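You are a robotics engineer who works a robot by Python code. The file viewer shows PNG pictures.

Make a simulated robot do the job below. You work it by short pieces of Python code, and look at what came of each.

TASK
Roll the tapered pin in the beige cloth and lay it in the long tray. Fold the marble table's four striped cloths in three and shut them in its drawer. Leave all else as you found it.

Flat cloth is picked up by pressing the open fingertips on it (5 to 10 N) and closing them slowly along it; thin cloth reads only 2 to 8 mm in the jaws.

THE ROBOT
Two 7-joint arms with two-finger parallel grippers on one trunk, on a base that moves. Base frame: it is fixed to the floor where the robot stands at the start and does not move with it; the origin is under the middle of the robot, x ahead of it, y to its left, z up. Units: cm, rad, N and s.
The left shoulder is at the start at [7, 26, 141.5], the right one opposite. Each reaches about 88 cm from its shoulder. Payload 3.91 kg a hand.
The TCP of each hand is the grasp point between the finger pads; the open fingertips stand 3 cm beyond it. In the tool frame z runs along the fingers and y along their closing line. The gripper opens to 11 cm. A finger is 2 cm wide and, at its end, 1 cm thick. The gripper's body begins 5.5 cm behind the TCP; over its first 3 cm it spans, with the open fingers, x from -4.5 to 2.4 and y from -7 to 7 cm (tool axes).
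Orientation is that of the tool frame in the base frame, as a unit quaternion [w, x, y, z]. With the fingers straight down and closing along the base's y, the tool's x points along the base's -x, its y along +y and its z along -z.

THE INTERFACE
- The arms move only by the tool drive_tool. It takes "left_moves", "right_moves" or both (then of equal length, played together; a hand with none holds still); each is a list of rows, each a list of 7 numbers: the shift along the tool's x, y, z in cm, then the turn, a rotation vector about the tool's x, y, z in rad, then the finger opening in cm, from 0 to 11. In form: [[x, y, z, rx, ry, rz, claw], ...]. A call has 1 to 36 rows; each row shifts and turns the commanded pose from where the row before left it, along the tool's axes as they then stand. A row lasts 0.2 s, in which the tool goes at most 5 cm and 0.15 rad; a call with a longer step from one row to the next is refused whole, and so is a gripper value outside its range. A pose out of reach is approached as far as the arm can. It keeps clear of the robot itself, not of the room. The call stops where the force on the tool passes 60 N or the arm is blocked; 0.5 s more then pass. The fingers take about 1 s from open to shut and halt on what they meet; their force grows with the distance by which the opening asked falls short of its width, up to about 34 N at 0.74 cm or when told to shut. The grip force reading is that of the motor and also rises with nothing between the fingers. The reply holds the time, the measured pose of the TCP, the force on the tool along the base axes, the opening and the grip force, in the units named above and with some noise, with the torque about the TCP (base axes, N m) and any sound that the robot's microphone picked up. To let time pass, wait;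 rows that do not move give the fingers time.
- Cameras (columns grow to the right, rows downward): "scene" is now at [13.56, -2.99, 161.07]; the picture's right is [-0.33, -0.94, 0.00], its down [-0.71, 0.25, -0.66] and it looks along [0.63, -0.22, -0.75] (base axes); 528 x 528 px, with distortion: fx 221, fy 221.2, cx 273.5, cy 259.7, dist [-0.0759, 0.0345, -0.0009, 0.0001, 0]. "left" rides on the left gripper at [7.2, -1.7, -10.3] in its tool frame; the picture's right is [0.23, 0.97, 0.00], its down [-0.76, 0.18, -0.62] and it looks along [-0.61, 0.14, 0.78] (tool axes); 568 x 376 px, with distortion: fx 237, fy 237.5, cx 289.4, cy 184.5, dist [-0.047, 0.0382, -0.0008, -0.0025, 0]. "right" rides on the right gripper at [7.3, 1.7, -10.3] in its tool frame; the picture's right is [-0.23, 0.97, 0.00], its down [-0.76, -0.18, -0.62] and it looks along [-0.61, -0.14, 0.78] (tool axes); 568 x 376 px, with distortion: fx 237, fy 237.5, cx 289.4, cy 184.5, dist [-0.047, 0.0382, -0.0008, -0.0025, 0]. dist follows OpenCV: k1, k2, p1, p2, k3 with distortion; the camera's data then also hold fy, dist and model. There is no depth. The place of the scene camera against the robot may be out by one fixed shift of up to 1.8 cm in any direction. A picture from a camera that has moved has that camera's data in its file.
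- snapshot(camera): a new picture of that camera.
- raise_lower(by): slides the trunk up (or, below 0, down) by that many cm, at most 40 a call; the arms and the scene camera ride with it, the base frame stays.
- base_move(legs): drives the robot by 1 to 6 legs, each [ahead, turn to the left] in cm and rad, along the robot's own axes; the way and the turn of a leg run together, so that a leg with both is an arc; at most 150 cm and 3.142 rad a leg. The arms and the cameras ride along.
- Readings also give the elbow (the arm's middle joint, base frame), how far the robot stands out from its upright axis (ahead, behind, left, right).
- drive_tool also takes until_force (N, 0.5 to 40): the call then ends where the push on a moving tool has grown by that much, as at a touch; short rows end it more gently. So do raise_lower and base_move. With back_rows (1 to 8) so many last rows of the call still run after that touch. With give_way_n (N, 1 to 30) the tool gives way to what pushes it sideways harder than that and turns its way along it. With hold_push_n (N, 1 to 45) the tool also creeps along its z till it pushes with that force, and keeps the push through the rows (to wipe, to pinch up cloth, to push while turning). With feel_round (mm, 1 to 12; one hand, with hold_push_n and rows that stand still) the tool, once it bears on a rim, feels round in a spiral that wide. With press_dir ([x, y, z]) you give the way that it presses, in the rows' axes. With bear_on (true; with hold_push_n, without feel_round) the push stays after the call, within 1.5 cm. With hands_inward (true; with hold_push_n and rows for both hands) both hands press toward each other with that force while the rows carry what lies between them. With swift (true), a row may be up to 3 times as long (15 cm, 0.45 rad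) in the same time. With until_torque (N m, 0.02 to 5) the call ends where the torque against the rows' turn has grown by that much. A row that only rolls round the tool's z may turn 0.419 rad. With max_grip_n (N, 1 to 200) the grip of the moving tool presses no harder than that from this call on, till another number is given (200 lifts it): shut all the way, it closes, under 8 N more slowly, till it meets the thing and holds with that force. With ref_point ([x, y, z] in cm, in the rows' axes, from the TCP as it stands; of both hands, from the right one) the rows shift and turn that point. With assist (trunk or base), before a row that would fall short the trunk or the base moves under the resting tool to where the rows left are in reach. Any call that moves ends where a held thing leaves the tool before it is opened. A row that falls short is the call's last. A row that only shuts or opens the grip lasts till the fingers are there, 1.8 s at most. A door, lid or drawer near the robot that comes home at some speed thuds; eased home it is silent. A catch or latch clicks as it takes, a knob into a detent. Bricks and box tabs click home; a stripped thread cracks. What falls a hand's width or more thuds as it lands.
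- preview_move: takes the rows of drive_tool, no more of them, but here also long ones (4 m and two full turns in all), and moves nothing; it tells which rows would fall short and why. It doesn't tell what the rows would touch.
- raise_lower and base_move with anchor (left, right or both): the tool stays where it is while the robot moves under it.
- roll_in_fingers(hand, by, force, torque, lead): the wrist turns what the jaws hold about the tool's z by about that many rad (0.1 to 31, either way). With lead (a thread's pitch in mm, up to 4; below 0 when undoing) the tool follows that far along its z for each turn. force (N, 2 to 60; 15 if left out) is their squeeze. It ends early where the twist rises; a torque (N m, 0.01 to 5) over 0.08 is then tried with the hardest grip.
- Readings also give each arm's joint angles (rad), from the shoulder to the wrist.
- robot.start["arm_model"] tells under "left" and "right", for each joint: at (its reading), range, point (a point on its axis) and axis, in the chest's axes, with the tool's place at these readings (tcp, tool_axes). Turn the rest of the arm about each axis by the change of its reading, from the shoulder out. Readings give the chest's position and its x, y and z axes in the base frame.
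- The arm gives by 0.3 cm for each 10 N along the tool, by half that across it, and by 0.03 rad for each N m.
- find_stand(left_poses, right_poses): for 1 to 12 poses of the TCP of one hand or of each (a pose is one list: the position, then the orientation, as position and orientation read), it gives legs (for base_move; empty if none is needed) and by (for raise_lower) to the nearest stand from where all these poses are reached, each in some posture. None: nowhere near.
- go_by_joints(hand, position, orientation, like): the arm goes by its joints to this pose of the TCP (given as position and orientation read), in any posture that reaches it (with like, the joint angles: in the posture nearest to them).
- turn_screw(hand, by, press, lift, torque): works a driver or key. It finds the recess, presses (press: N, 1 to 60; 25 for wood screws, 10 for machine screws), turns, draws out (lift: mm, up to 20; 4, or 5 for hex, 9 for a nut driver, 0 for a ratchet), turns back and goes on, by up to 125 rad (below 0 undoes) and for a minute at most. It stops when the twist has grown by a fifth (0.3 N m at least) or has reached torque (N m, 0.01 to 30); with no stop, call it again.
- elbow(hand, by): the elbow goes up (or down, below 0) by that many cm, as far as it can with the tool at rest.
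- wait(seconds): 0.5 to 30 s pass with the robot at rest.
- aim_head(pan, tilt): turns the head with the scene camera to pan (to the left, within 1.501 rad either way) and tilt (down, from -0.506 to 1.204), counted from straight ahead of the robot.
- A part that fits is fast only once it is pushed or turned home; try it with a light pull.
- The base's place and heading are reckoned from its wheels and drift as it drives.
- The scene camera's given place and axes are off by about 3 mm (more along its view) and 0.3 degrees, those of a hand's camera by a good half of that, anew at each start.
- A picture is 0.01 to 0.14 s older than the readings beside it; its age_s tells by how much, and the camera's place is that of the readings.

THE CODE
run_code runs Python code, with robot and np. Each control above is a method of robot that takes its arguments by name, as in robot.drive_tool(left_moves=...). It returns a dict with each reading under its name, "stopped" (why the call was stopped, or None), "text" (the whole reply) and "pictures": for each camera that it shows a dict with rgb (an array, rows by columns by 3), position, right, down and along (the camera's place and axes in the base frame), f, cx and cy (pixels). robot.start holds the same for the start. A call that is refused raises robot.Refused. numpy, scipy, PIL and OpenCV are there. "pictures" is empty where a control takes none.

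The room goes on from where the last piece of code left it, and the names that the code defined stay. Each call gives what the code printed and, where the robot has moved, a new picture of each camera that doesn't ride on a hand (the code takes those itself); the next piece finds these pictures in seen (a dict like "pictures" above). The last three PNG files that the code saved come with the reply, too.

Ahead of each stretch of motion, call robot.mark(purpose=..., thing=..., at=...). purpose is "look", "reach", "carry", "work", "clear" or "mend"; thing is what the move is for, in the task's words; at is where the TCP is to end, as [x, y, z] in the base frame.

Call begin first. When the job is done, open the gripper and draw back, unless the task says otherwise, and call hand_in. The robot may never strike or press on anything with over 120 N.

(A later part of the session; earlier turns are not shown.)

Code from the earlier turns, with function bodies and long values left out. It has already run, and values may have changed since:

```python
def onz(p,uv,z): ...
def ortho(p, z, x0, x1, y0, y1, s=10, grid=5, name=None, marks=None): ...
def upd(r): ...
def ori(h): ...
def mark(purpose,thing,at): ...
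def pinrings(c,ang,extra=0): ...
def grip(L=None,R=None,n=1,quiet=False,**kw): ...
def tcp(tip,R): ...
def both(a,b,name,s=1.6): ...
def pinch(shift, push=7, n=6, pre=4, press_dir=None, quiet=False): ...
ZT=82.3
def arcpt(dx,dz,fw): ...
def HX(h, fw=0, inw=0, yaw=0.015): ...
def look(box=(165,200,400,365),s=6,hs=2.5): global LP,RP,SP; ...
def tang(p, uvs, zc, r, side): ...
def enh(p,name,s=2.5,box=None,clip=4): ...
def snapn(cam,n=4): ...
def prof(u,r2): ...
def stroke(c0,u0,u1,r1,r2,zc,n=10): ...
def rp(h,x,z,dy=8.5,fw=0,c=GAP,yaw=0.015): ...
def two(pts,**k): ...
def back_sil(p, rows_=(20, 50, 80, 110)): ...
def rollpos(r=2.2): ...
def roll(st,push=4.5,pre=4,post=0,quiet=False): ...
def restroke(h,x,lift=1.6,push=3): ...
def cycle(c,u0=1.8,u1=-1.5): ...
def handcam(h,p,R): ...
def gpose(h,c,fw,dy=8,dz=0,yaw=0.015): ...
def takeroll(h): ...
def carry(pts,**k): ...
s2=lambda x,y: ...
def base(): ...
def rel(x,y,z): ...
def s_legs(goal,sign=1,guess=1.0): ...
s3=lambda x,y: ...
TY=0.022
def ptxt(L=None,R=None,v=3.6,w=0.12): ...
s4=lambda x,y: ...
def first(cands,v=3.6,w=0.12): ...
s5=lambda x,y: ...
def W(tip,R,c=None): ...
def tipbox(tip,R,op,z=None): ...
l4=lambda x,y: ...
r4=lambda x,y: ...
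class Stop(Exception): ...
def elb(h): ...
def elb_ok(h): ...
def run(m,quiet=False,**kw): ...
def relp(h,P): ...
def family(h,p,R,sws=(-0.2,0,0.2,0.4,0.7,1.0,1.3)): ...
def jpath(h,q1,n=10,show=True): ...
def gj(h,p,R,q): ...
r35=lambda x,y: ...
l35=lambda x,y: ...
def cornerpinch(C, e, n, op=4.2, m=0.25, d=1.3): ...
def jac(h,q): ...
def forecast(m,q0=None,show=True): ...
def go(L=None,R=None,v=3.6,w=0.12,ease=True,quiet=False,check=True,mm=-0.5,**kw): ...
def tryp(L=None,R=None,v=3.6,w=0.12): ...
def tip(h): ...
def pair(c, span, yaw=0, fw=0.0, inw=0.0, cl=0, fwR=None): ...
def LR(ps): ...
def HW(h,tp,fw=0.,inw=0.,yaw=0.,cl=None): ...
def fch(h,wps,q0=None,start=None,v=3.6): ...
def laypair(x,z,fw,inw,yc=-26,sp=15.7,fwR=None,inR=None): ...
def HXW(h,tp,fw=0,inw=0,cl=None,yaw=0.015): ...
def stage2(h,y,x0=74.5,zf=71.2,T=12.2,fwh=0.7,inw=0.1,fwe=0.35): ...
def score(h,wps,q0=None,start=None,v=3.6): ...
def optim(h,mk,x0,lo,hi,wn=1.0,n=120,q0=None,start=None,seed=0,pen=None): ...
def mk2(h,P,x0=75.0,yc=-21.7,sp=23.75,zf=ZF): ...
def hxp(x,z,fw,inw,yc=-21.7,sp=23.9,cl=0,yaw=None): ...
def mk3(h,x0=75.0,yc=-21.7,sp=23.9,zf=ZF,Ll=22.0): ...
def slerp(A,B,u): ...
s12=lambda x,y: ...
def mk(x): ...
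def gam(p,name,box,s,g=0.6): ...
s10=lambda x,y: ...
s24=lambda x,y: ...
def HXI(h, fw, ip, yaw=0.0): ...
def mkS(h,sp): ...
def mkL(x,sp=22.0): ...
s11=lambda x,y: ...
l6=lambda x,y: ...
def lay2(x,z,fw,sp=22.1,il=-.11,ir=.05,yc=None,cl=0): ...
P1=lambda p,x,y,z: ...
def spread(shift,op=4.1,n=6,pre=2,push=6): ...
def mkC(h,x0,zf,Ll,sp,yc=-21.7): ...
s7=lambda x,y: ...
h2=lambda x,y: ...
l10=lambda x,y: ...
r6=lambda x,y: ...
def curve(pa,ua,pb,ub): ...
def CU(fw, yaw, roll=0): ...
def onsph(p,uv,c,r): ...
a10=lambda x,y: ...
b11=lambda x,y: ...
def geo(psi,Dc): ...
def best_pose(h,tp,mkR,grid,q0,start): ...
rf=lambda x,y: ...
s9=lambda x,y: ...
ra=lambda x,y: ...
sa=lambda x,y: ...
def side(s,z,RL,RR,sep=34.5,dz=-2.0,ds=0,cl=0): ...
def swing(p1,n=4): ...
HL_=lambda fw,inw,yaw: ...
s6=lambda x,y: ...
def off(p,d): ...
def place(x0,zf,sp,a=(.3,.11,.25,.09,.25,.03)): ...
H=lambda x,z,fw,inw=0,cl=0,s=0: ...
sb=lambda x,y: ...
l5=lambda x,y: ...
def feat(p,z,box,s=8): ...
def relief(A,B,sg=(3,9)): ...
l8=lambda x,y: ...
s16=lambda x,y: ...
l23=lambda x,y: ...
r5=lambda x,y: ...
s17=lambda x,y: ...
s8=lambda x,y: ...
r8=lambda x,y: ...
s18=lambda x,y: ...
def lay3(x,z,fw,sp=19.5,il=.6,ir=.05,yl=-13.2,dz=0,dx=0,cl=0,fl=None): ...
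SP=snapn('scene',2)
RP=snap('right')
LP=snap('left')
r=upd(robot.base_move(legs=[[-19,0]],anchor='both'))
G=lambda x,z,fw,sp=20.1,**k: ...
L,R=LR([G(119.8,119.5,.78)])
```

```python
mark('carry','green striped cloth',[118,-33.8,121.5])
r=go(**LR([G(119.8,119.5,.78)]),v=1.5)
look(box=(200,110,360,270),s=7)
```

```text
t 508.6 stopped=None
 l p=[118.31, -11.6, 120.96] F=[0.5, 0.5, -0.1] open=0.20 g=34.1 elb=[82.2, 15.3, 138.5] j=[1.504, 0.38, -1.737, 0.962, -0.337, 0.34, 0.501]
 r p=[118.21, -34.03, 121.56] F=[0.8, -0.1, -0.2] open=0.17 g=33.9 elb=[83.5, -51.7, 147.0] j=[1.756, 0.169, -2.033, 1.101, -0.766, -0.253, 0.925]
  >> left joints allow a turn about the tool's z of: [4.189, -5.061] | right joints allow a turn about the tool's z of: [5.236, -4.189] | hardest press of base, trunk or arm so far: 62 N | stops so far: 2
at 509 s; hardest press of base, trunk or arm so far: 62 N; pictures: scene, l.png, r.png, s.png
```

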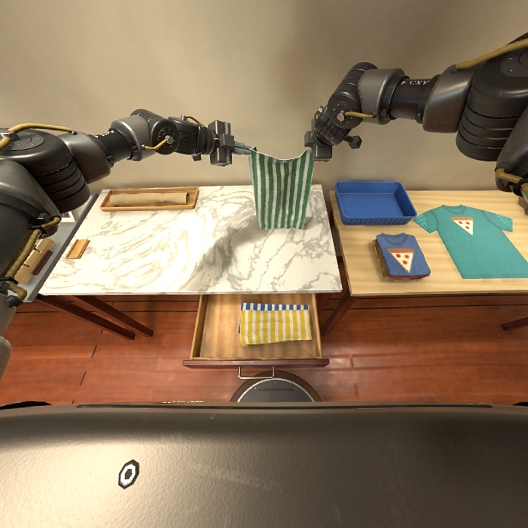

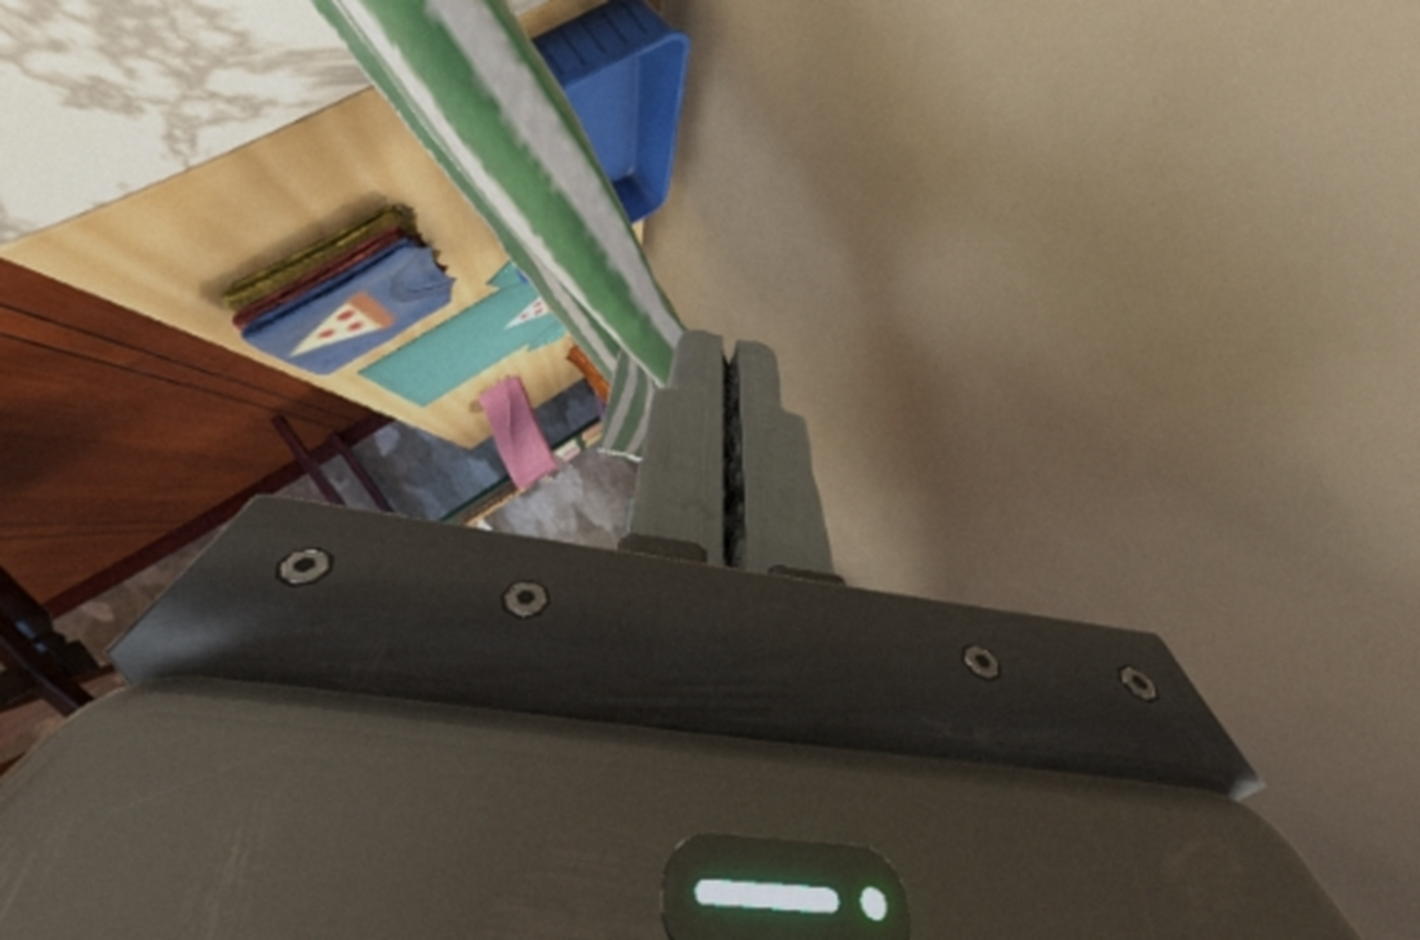

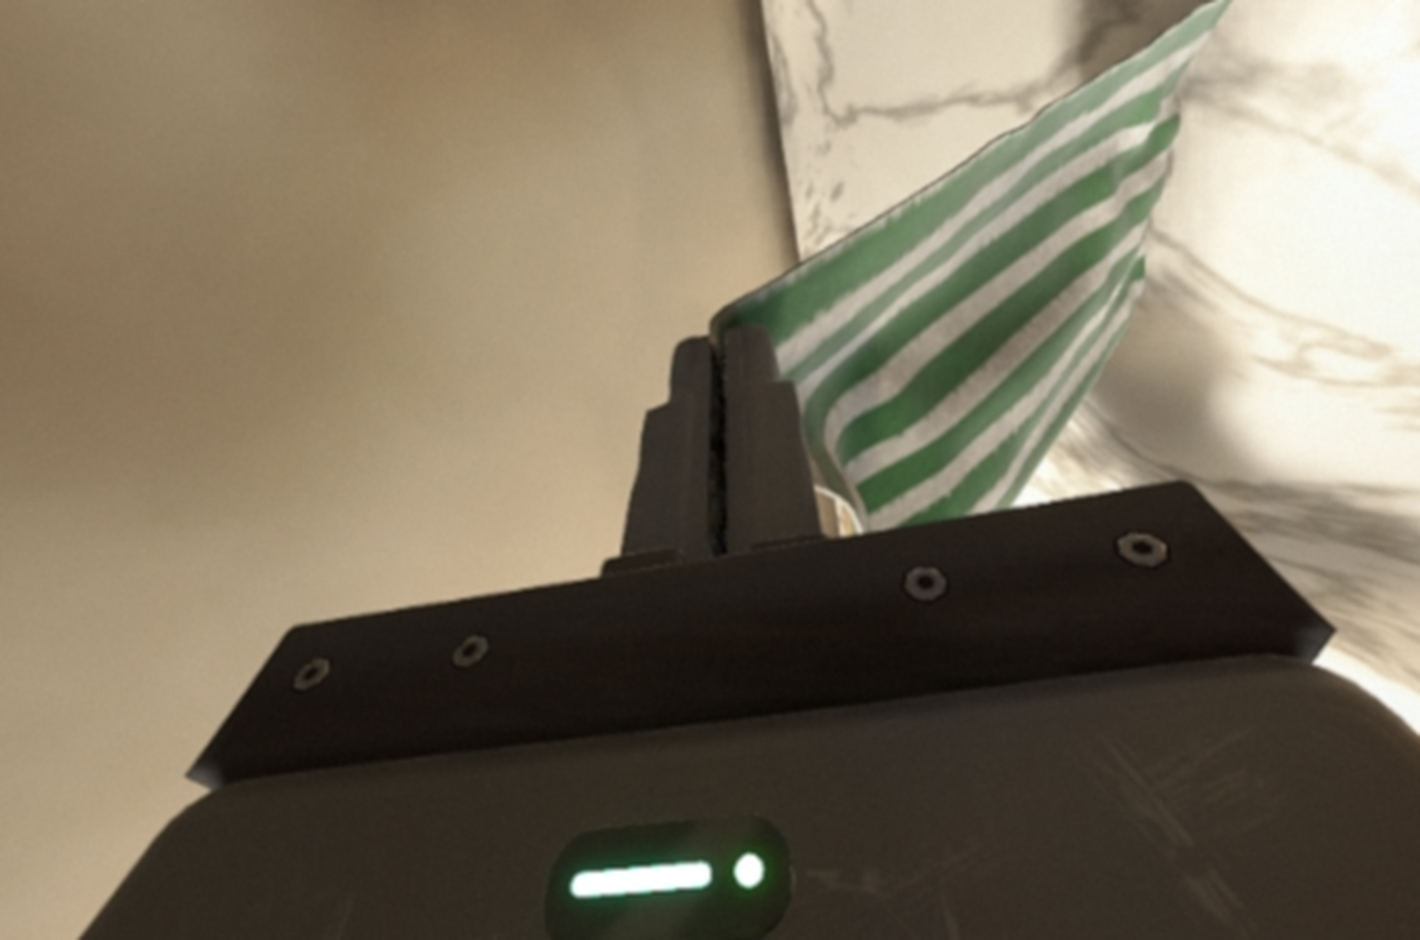

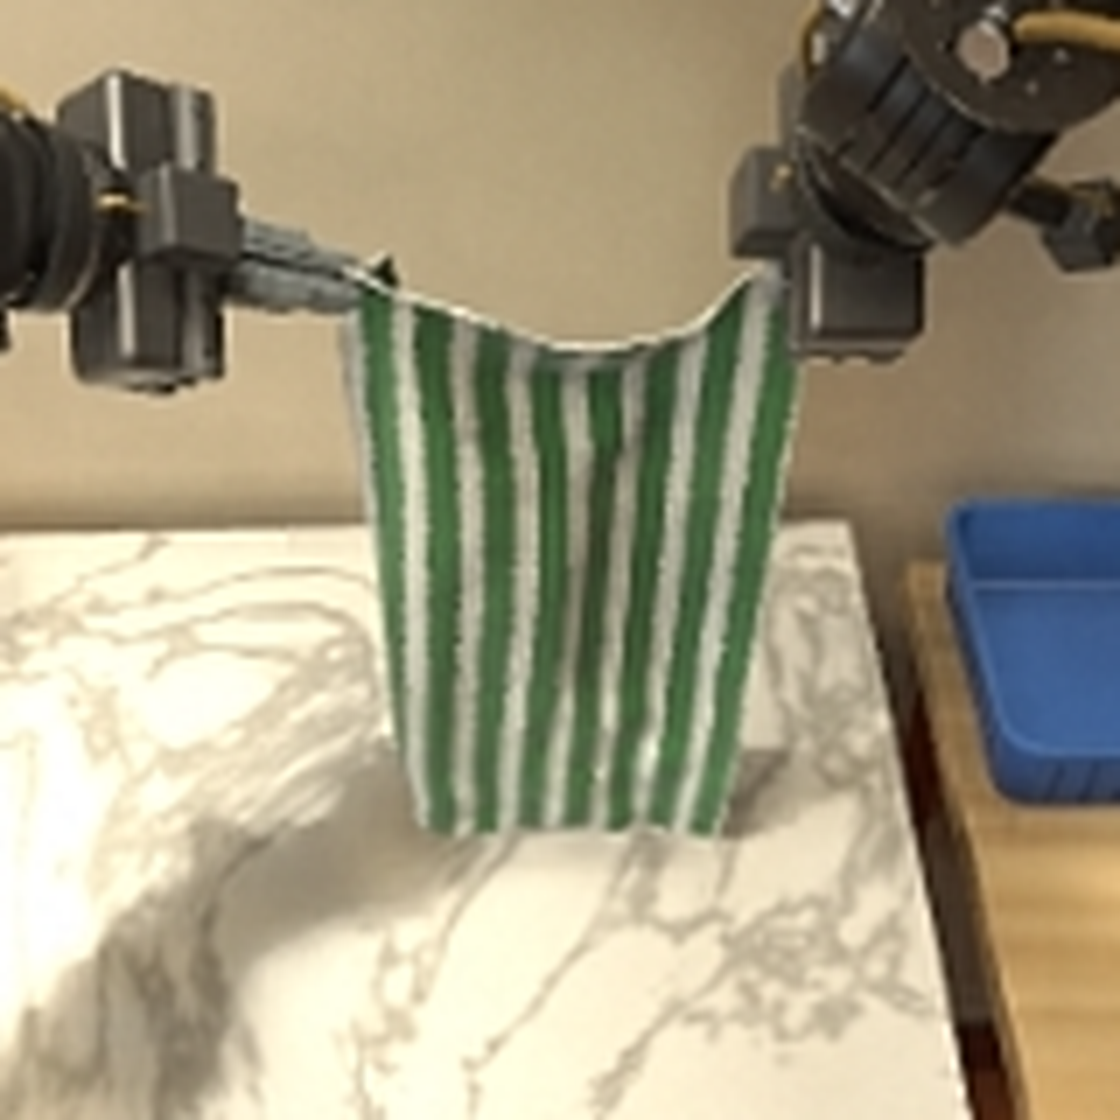

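```python
G=lambda x,z,fw,sp=20.7,**k:lay3(x,z,fw,sp=sp,il=.8,yl=-13.4,**k)
ps=[G(119.6,118.2,.78),G(116.3,115.9,.78),G(112,112,.78),G(104,104.3,.68)]
mark('work','green striped cloth',[102.5,-34,106.5])
r=go(**LR(ps),v=[1.5,2.3,2.3,2.3])
look(box=(200,130,360,290),s=7)
```

```text
t 512.3 stopped=None
 l p=[102.65, -11.14, 105.95] F=[0.5, 0.5, -0.2] open=0.20 g=34.2 elb=[76.6, 23.8, 130.4] j=[1.25, 0.627, -1.791, 1.529, -0.162, -0.031, 0.454]
 r p=[102.55, -34.19, 106.67] F=[0.7, -0.3, 0.0] open=0.17 g=34.1 elb=[83.1, -56.5, 140.5] j=[1.593, 0.295, -2.1, 1.658, -0.789, -0.665, 1.225]
  >> left joints allow a turn about the tool's z of: [3.84, -3.491] | right joints allow a turn about the tool's z of: [5.236, -4.363] | hardest press of base, trunk or arm so far: 62 N | stops so far: 2
at 513 s; hardest press of base, trunk or arm so far: 62 N; pictures: scene, l.png, r.png, s.png
```

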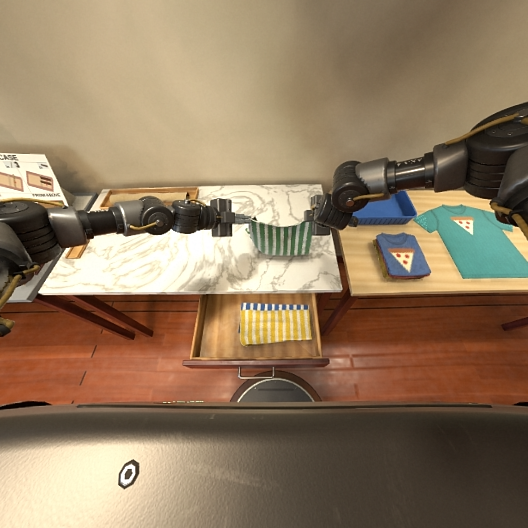

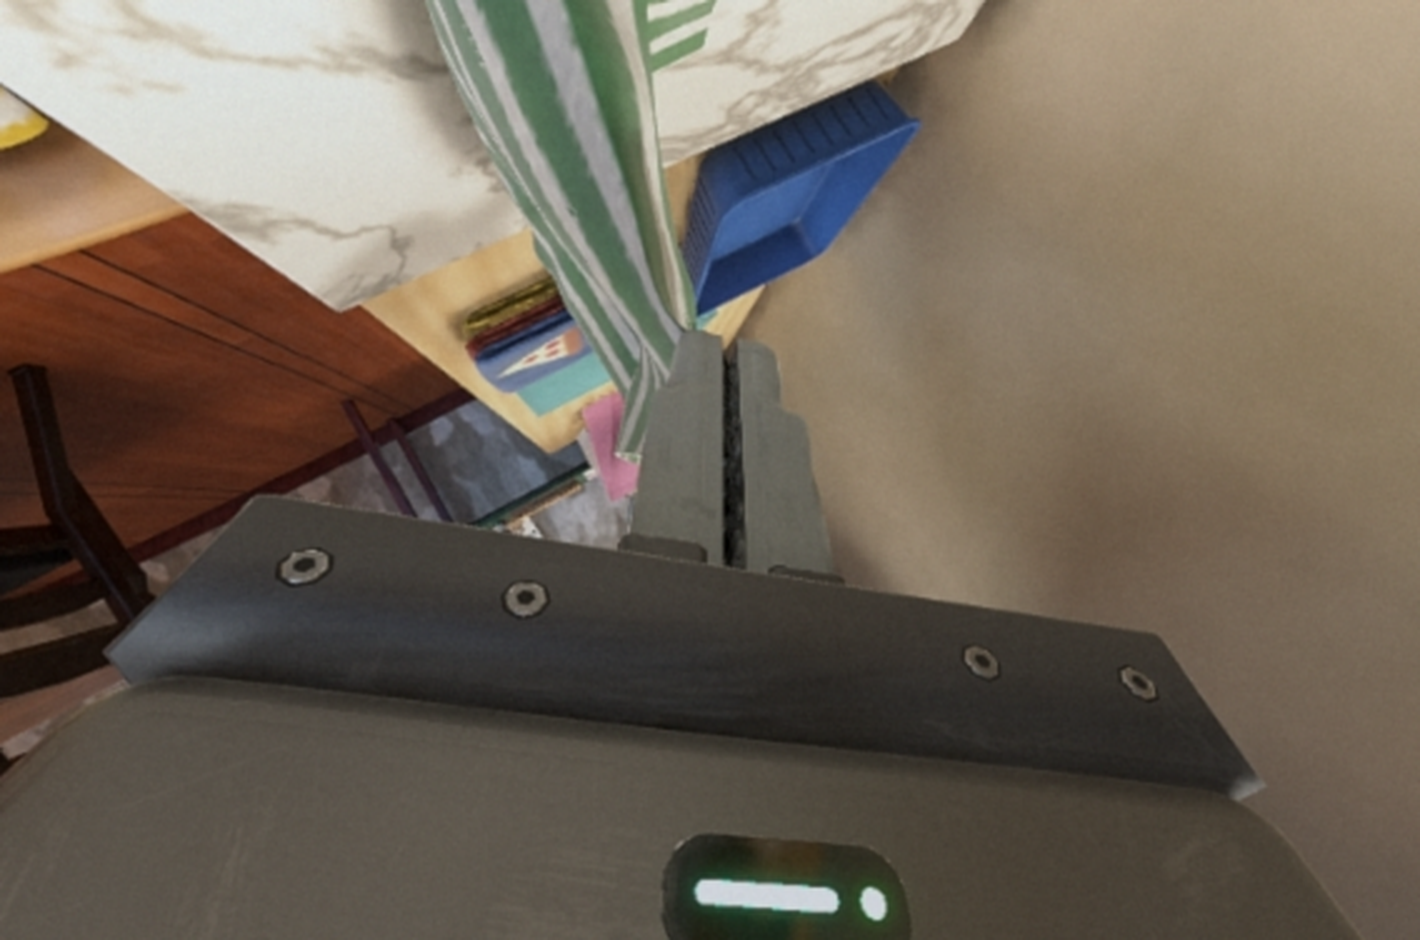

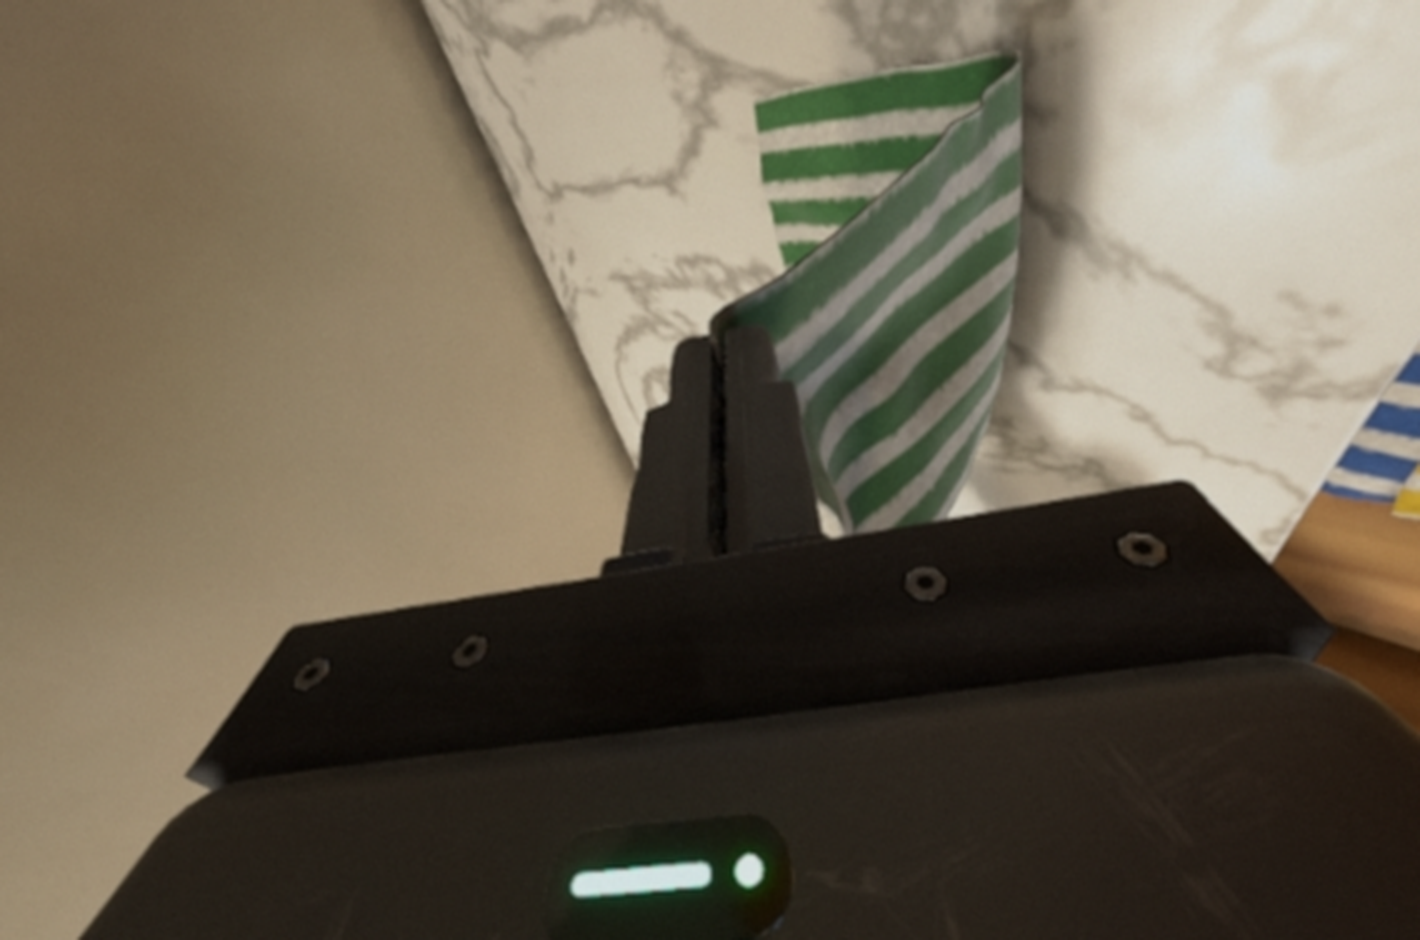

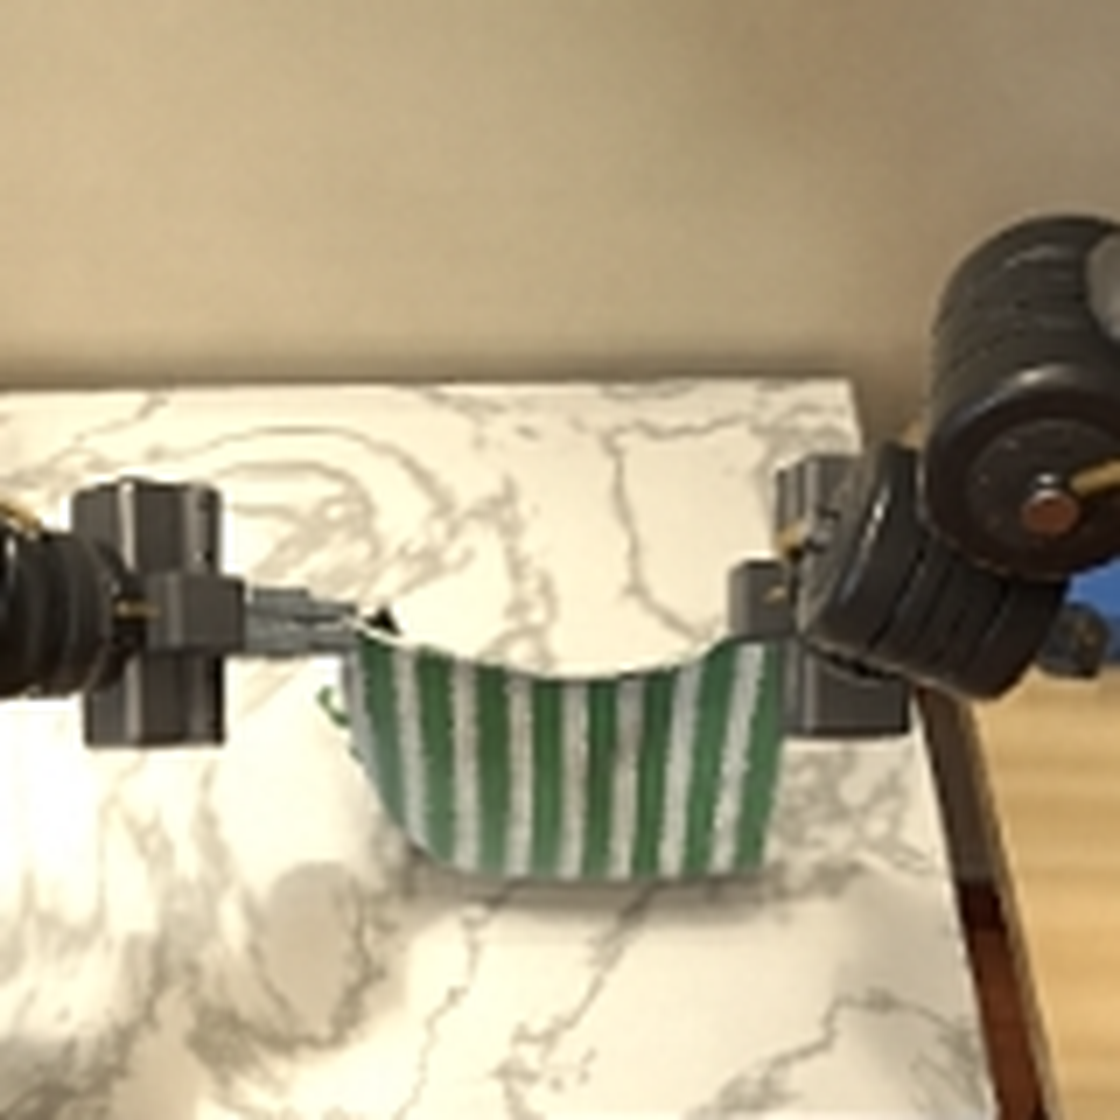

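```python
print(onz(RP,(757/2.5,103/2.5),ZT+.1), onz(RP,(783/2.5,262/2.5),ZT+.1))
print(onz(LP,(715/2.5,2/2.5),ZT+.1), onz(LP,(706/2.5,45/2.5),ZT+.1))
print(onz(SP,(200+322/7,130+690/7),ZT+.5))
ortho(RP,ZT+.1,95,130,-45,0,s=20,name='o.png');
```

```text
[[119.21 -34.08  82.4 ]] [[119.2  -24.21  82.4 ]]
[[119.72 -30.6   82.4 ]] [[119.63 -33.83  82.4 ]]
[[118.95  -8.84  82.8 ]]
at 513 s; hardest press of base, trunk or arm so far: 62 N; pictures: o.png
```

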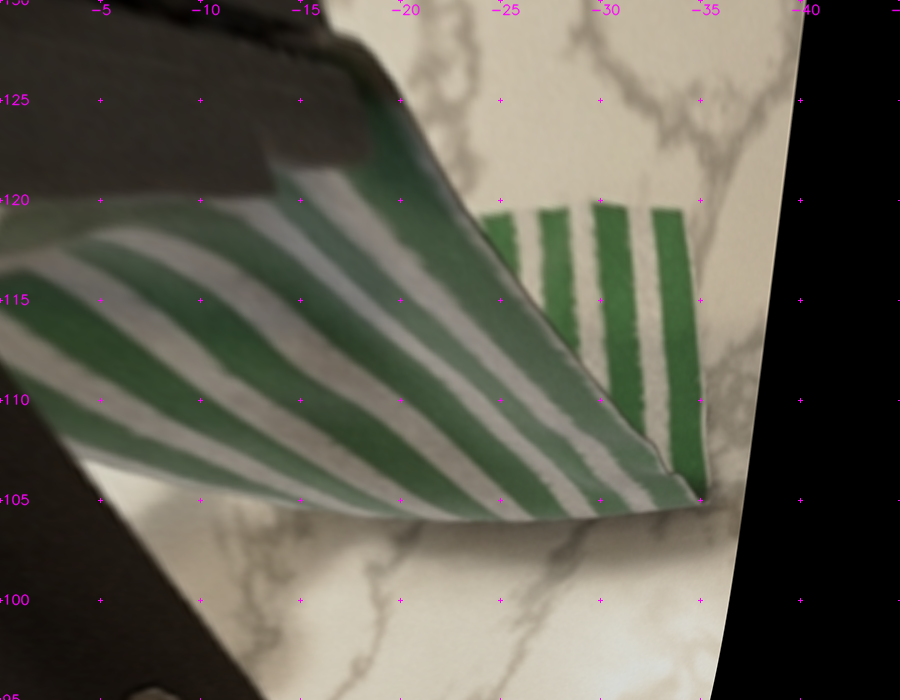

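```python
G=lambda x,z,fw,yl=-13.4,sp=20.9,**k:lay3(x,z,fw,sp=sp,il=.8,yl=yl,**k)
ps=[G(98.5,99.3,.62,-13.7),G(88.8,89.5,.55,-14.1),G(83.8,84.8,.5,-14.3)]
tryp(**LR(ps),v=2.3)
mark('work','green striped cloth',[83,-35.2,87.4])
r=go(**LR(ps),v=2.3)
look(box=(200,190,360,350),s=7)
```

```text
14 every row is in reach
  fc left margin 28.6 at [ 29.59  45.99 118.28] end [ 29.59  45.99 118.28] q [ 0.81  0.63 -1.92  1.6   0.14 -0.16  0.26] err 0.01
  fc right margin 17.0 at [ 40.69  33.95 126.14] end [ 40.69  33.95 126.14] q [ 1.21  0.27 -2.29  1.79 -0.6  -0.98  1.27] err 0.01
t 516.3 stopped=None
 l p=[82.68, -12.18, 86.61] F=[0.6, 0.4, -0.3] open=0.20 g=34.3 elb=[68.5, 23.9, 118.2] j=[0.801, 0.628, -1.906, 1.599, 0.141, -0.161, 0.251]
 r p=[82.75, -35.44, 87.51] F=[0.9, -0.1, 0.1] open=0.17 g=34.1 elb=[78.5, -58.2, 124.4] j=[1.136, 0.34, -2.173, 1.785, -0.62, -1.014, 1.145]
  >> left joints allow a turn about the tool's z of: [3.491, -3.84] | right joints allow a turn about the tool's z of: [4.887, -4.538] | hardest press of base, trunk or arm so far: 62 N | stops so far: 2
at 516 s; hardest press of base, trunk or arm so far: 62 N; pictures: scene, l.png, r.png, s.png
```

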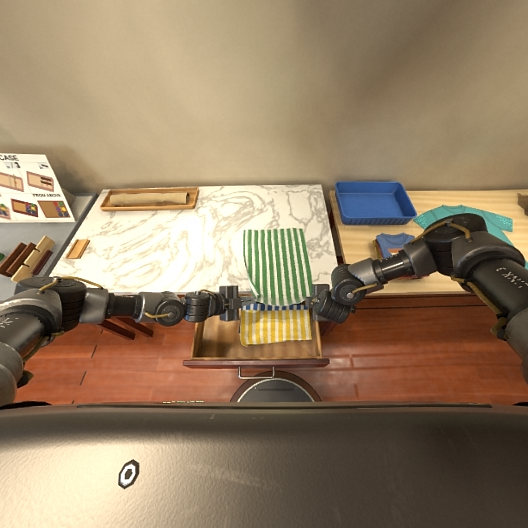

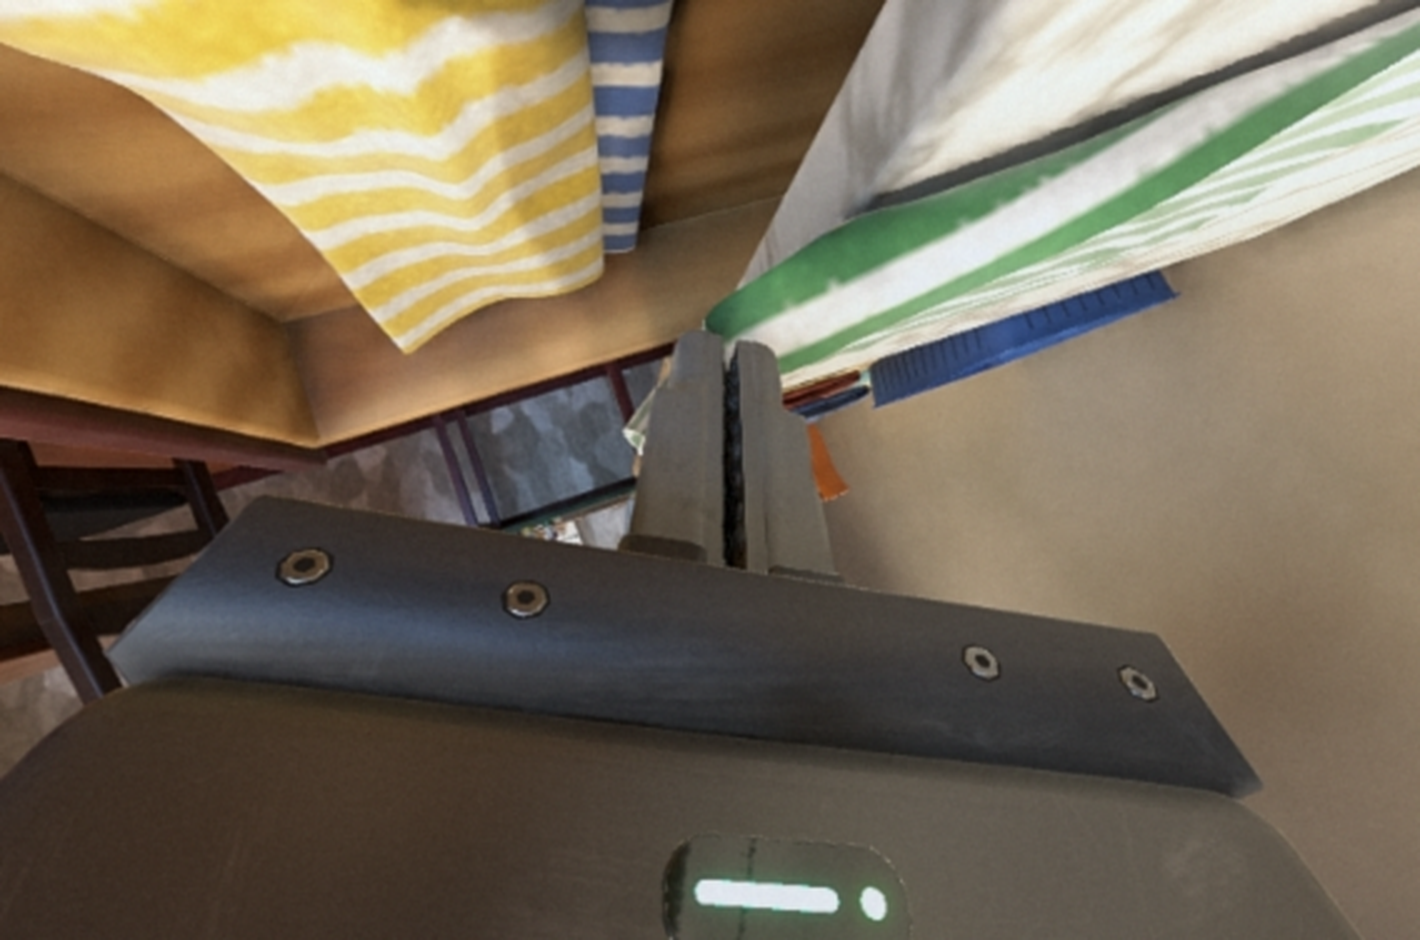

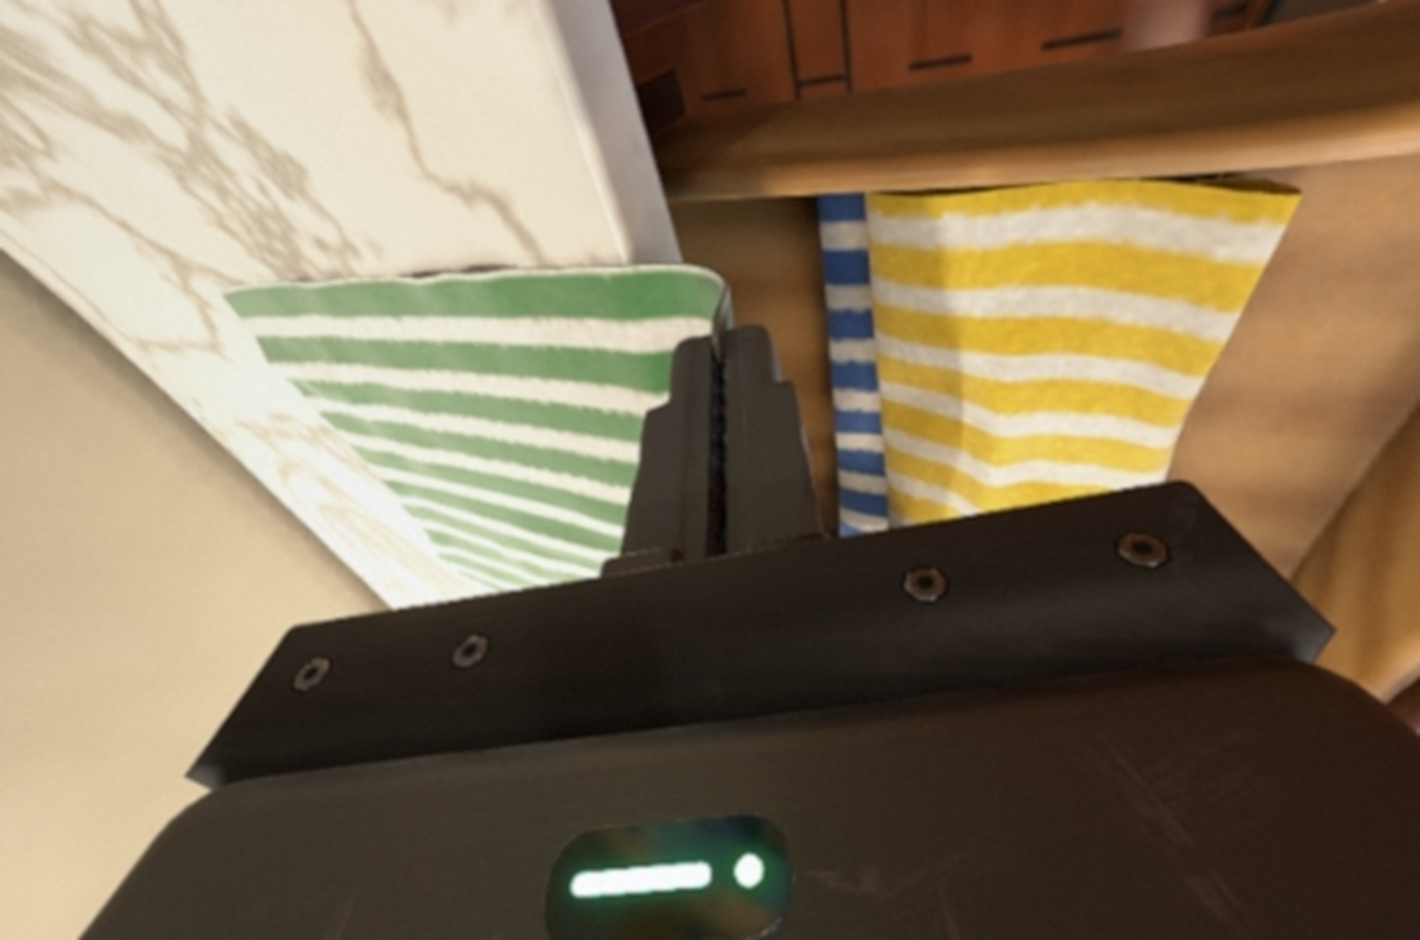

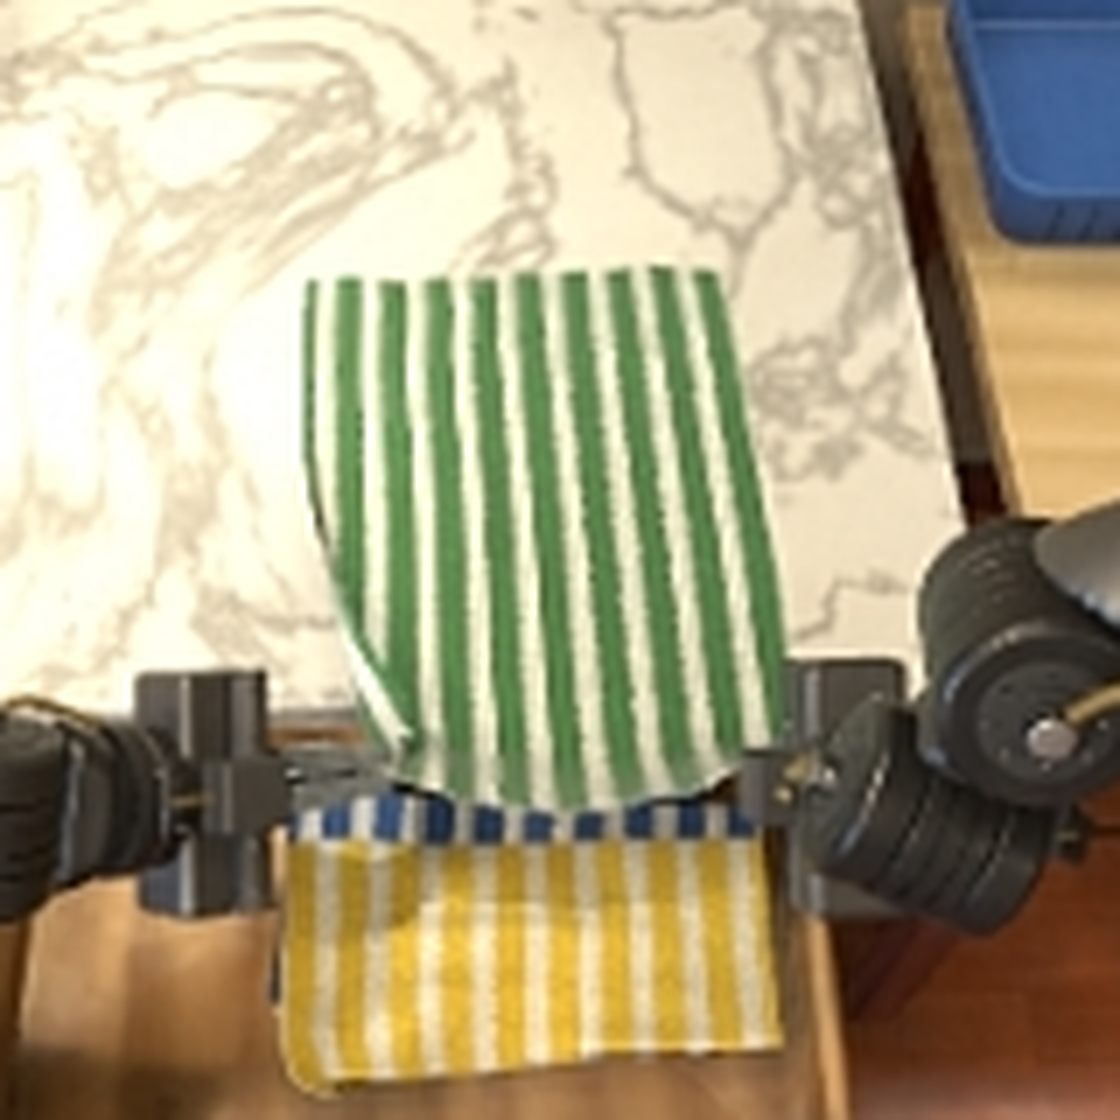

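```python
SPn=snapn('scene')
ortho(SPn,ZT+.1,78,125,-45,0,s=20,name='o.png');ortho(RP,ZT+.1,78,125,-45,0,s=20,name='o2.png');
```

```text
at 516 s; hardest press of base, trunk or arm so far: 62 N; pictures: o.png, o2.png
```

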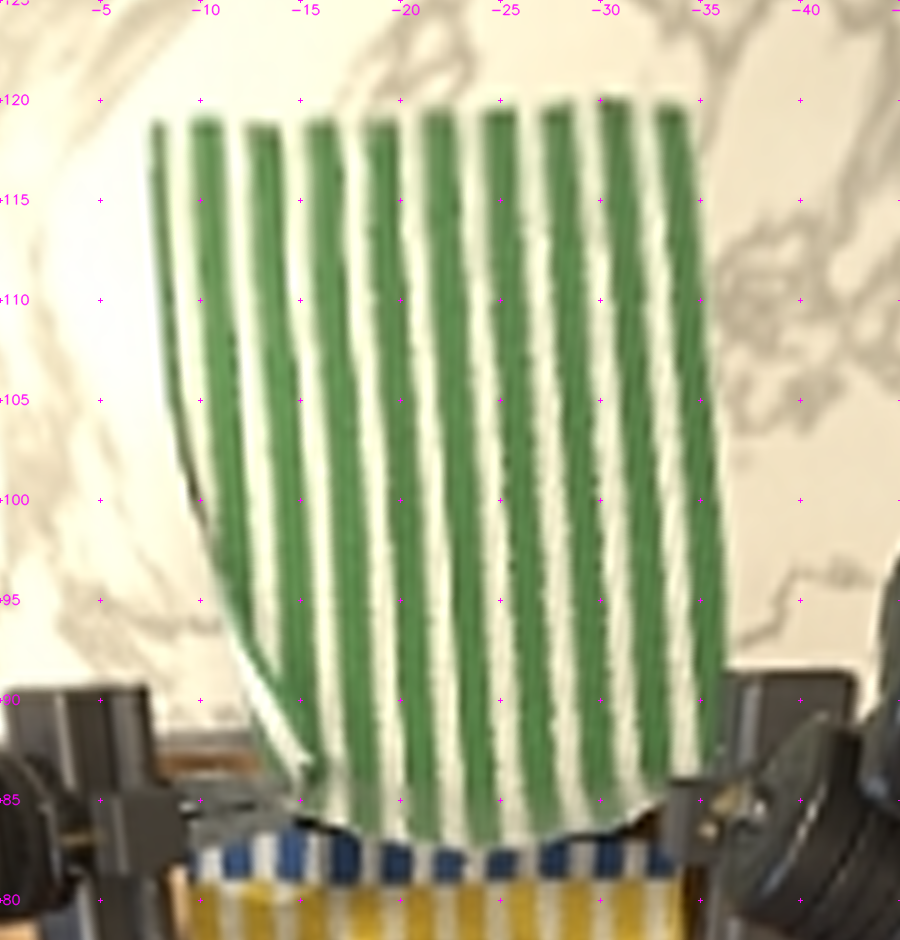

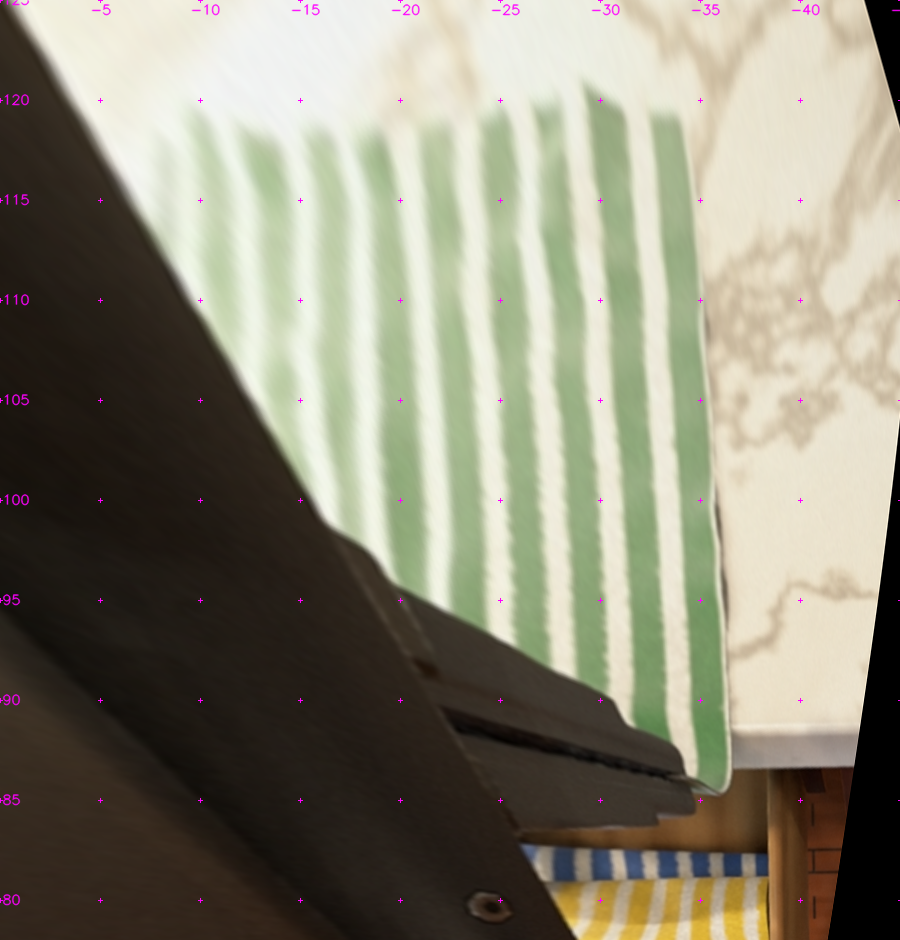

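```python
yw=.065
tl,tr=tip('left'),tip('right')
Rl,Rr=ori('left'),ori('right')
L=[W(tl+[0,.2,.1],Rl,3.4),W(tl+[-.6,4.2,2.8],HX('left',.45,.65,TY),3.8),W([87.5,-9.3,90],HX('left',.2,.25,yw),4.1),W([92.7,-10.6,88.5],HX('left',0,0,yw),4.1)]
R=[W(tr+[0,0,.1],Rr,3.4),W(tr+[-.8,-.3,3.2],HX('right',.42,.05,TY),3.8),W([88,-35.2,90],HX('right',.18,.02,yw),4.1),W([94.1,-34.9,88.5],HX('right',0,0,yw),4.1)]
v=[.12,2,2.6,2.6]
tryp(L,R,v)
mark('clear','green striped cloth',[94.1,-34.9,91.5])
r=go(L,R,v)
look(box=(200,190,360,350),s=7)
```

```text
13 every row is in reach
  fc left margin 12.1 at [ 42.53  29.1  128.9 ] end [ 42.53  29.1  128.9 ] q [ 1.26  0.16 -1.9   1.18 -1.11 -0.14  1.1 ] err 0.00
  fc right margin 12.1 at [ 42.86  29.14 130.09] end [ 42.86  29.14 130.09] q [ 1.3   0.16 -1.99  1.15 -1.04 -0.06  0.97] err 0.01
t 519.8 stopped=None
 l p=[92.74, -10.64, 91.46] F=[-0.2, 0.2, -0.3] open=3.89 g=0.1 elb=[81.7, 6.9, 128.8] j=[1.255, 0.154, -1.894, 1.164, -1.114, -0.14, 1.086]
 r p=[94.15, -34.94, 91.42] F=[0.2, -0.1, 0.4] open=3.94 g=0.1 elb=[82.2, -51.2, 129.9] j=[1.293, 0.159, -1.983, 1.136, -1.045, -0.059, 0.949]
  >> left joints allow a turn about the tool's z of: [4.363, -2.269] | right joints allow a turn about the tool's z of: [2.443, -4.189] | hardest press of base, trunk or arm so far: 62 N | stops so far: 2
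at 520 s; hardest press of base, trunk or arm so far: 62 N; pictures: scene, l.png, r.png, s.png
```

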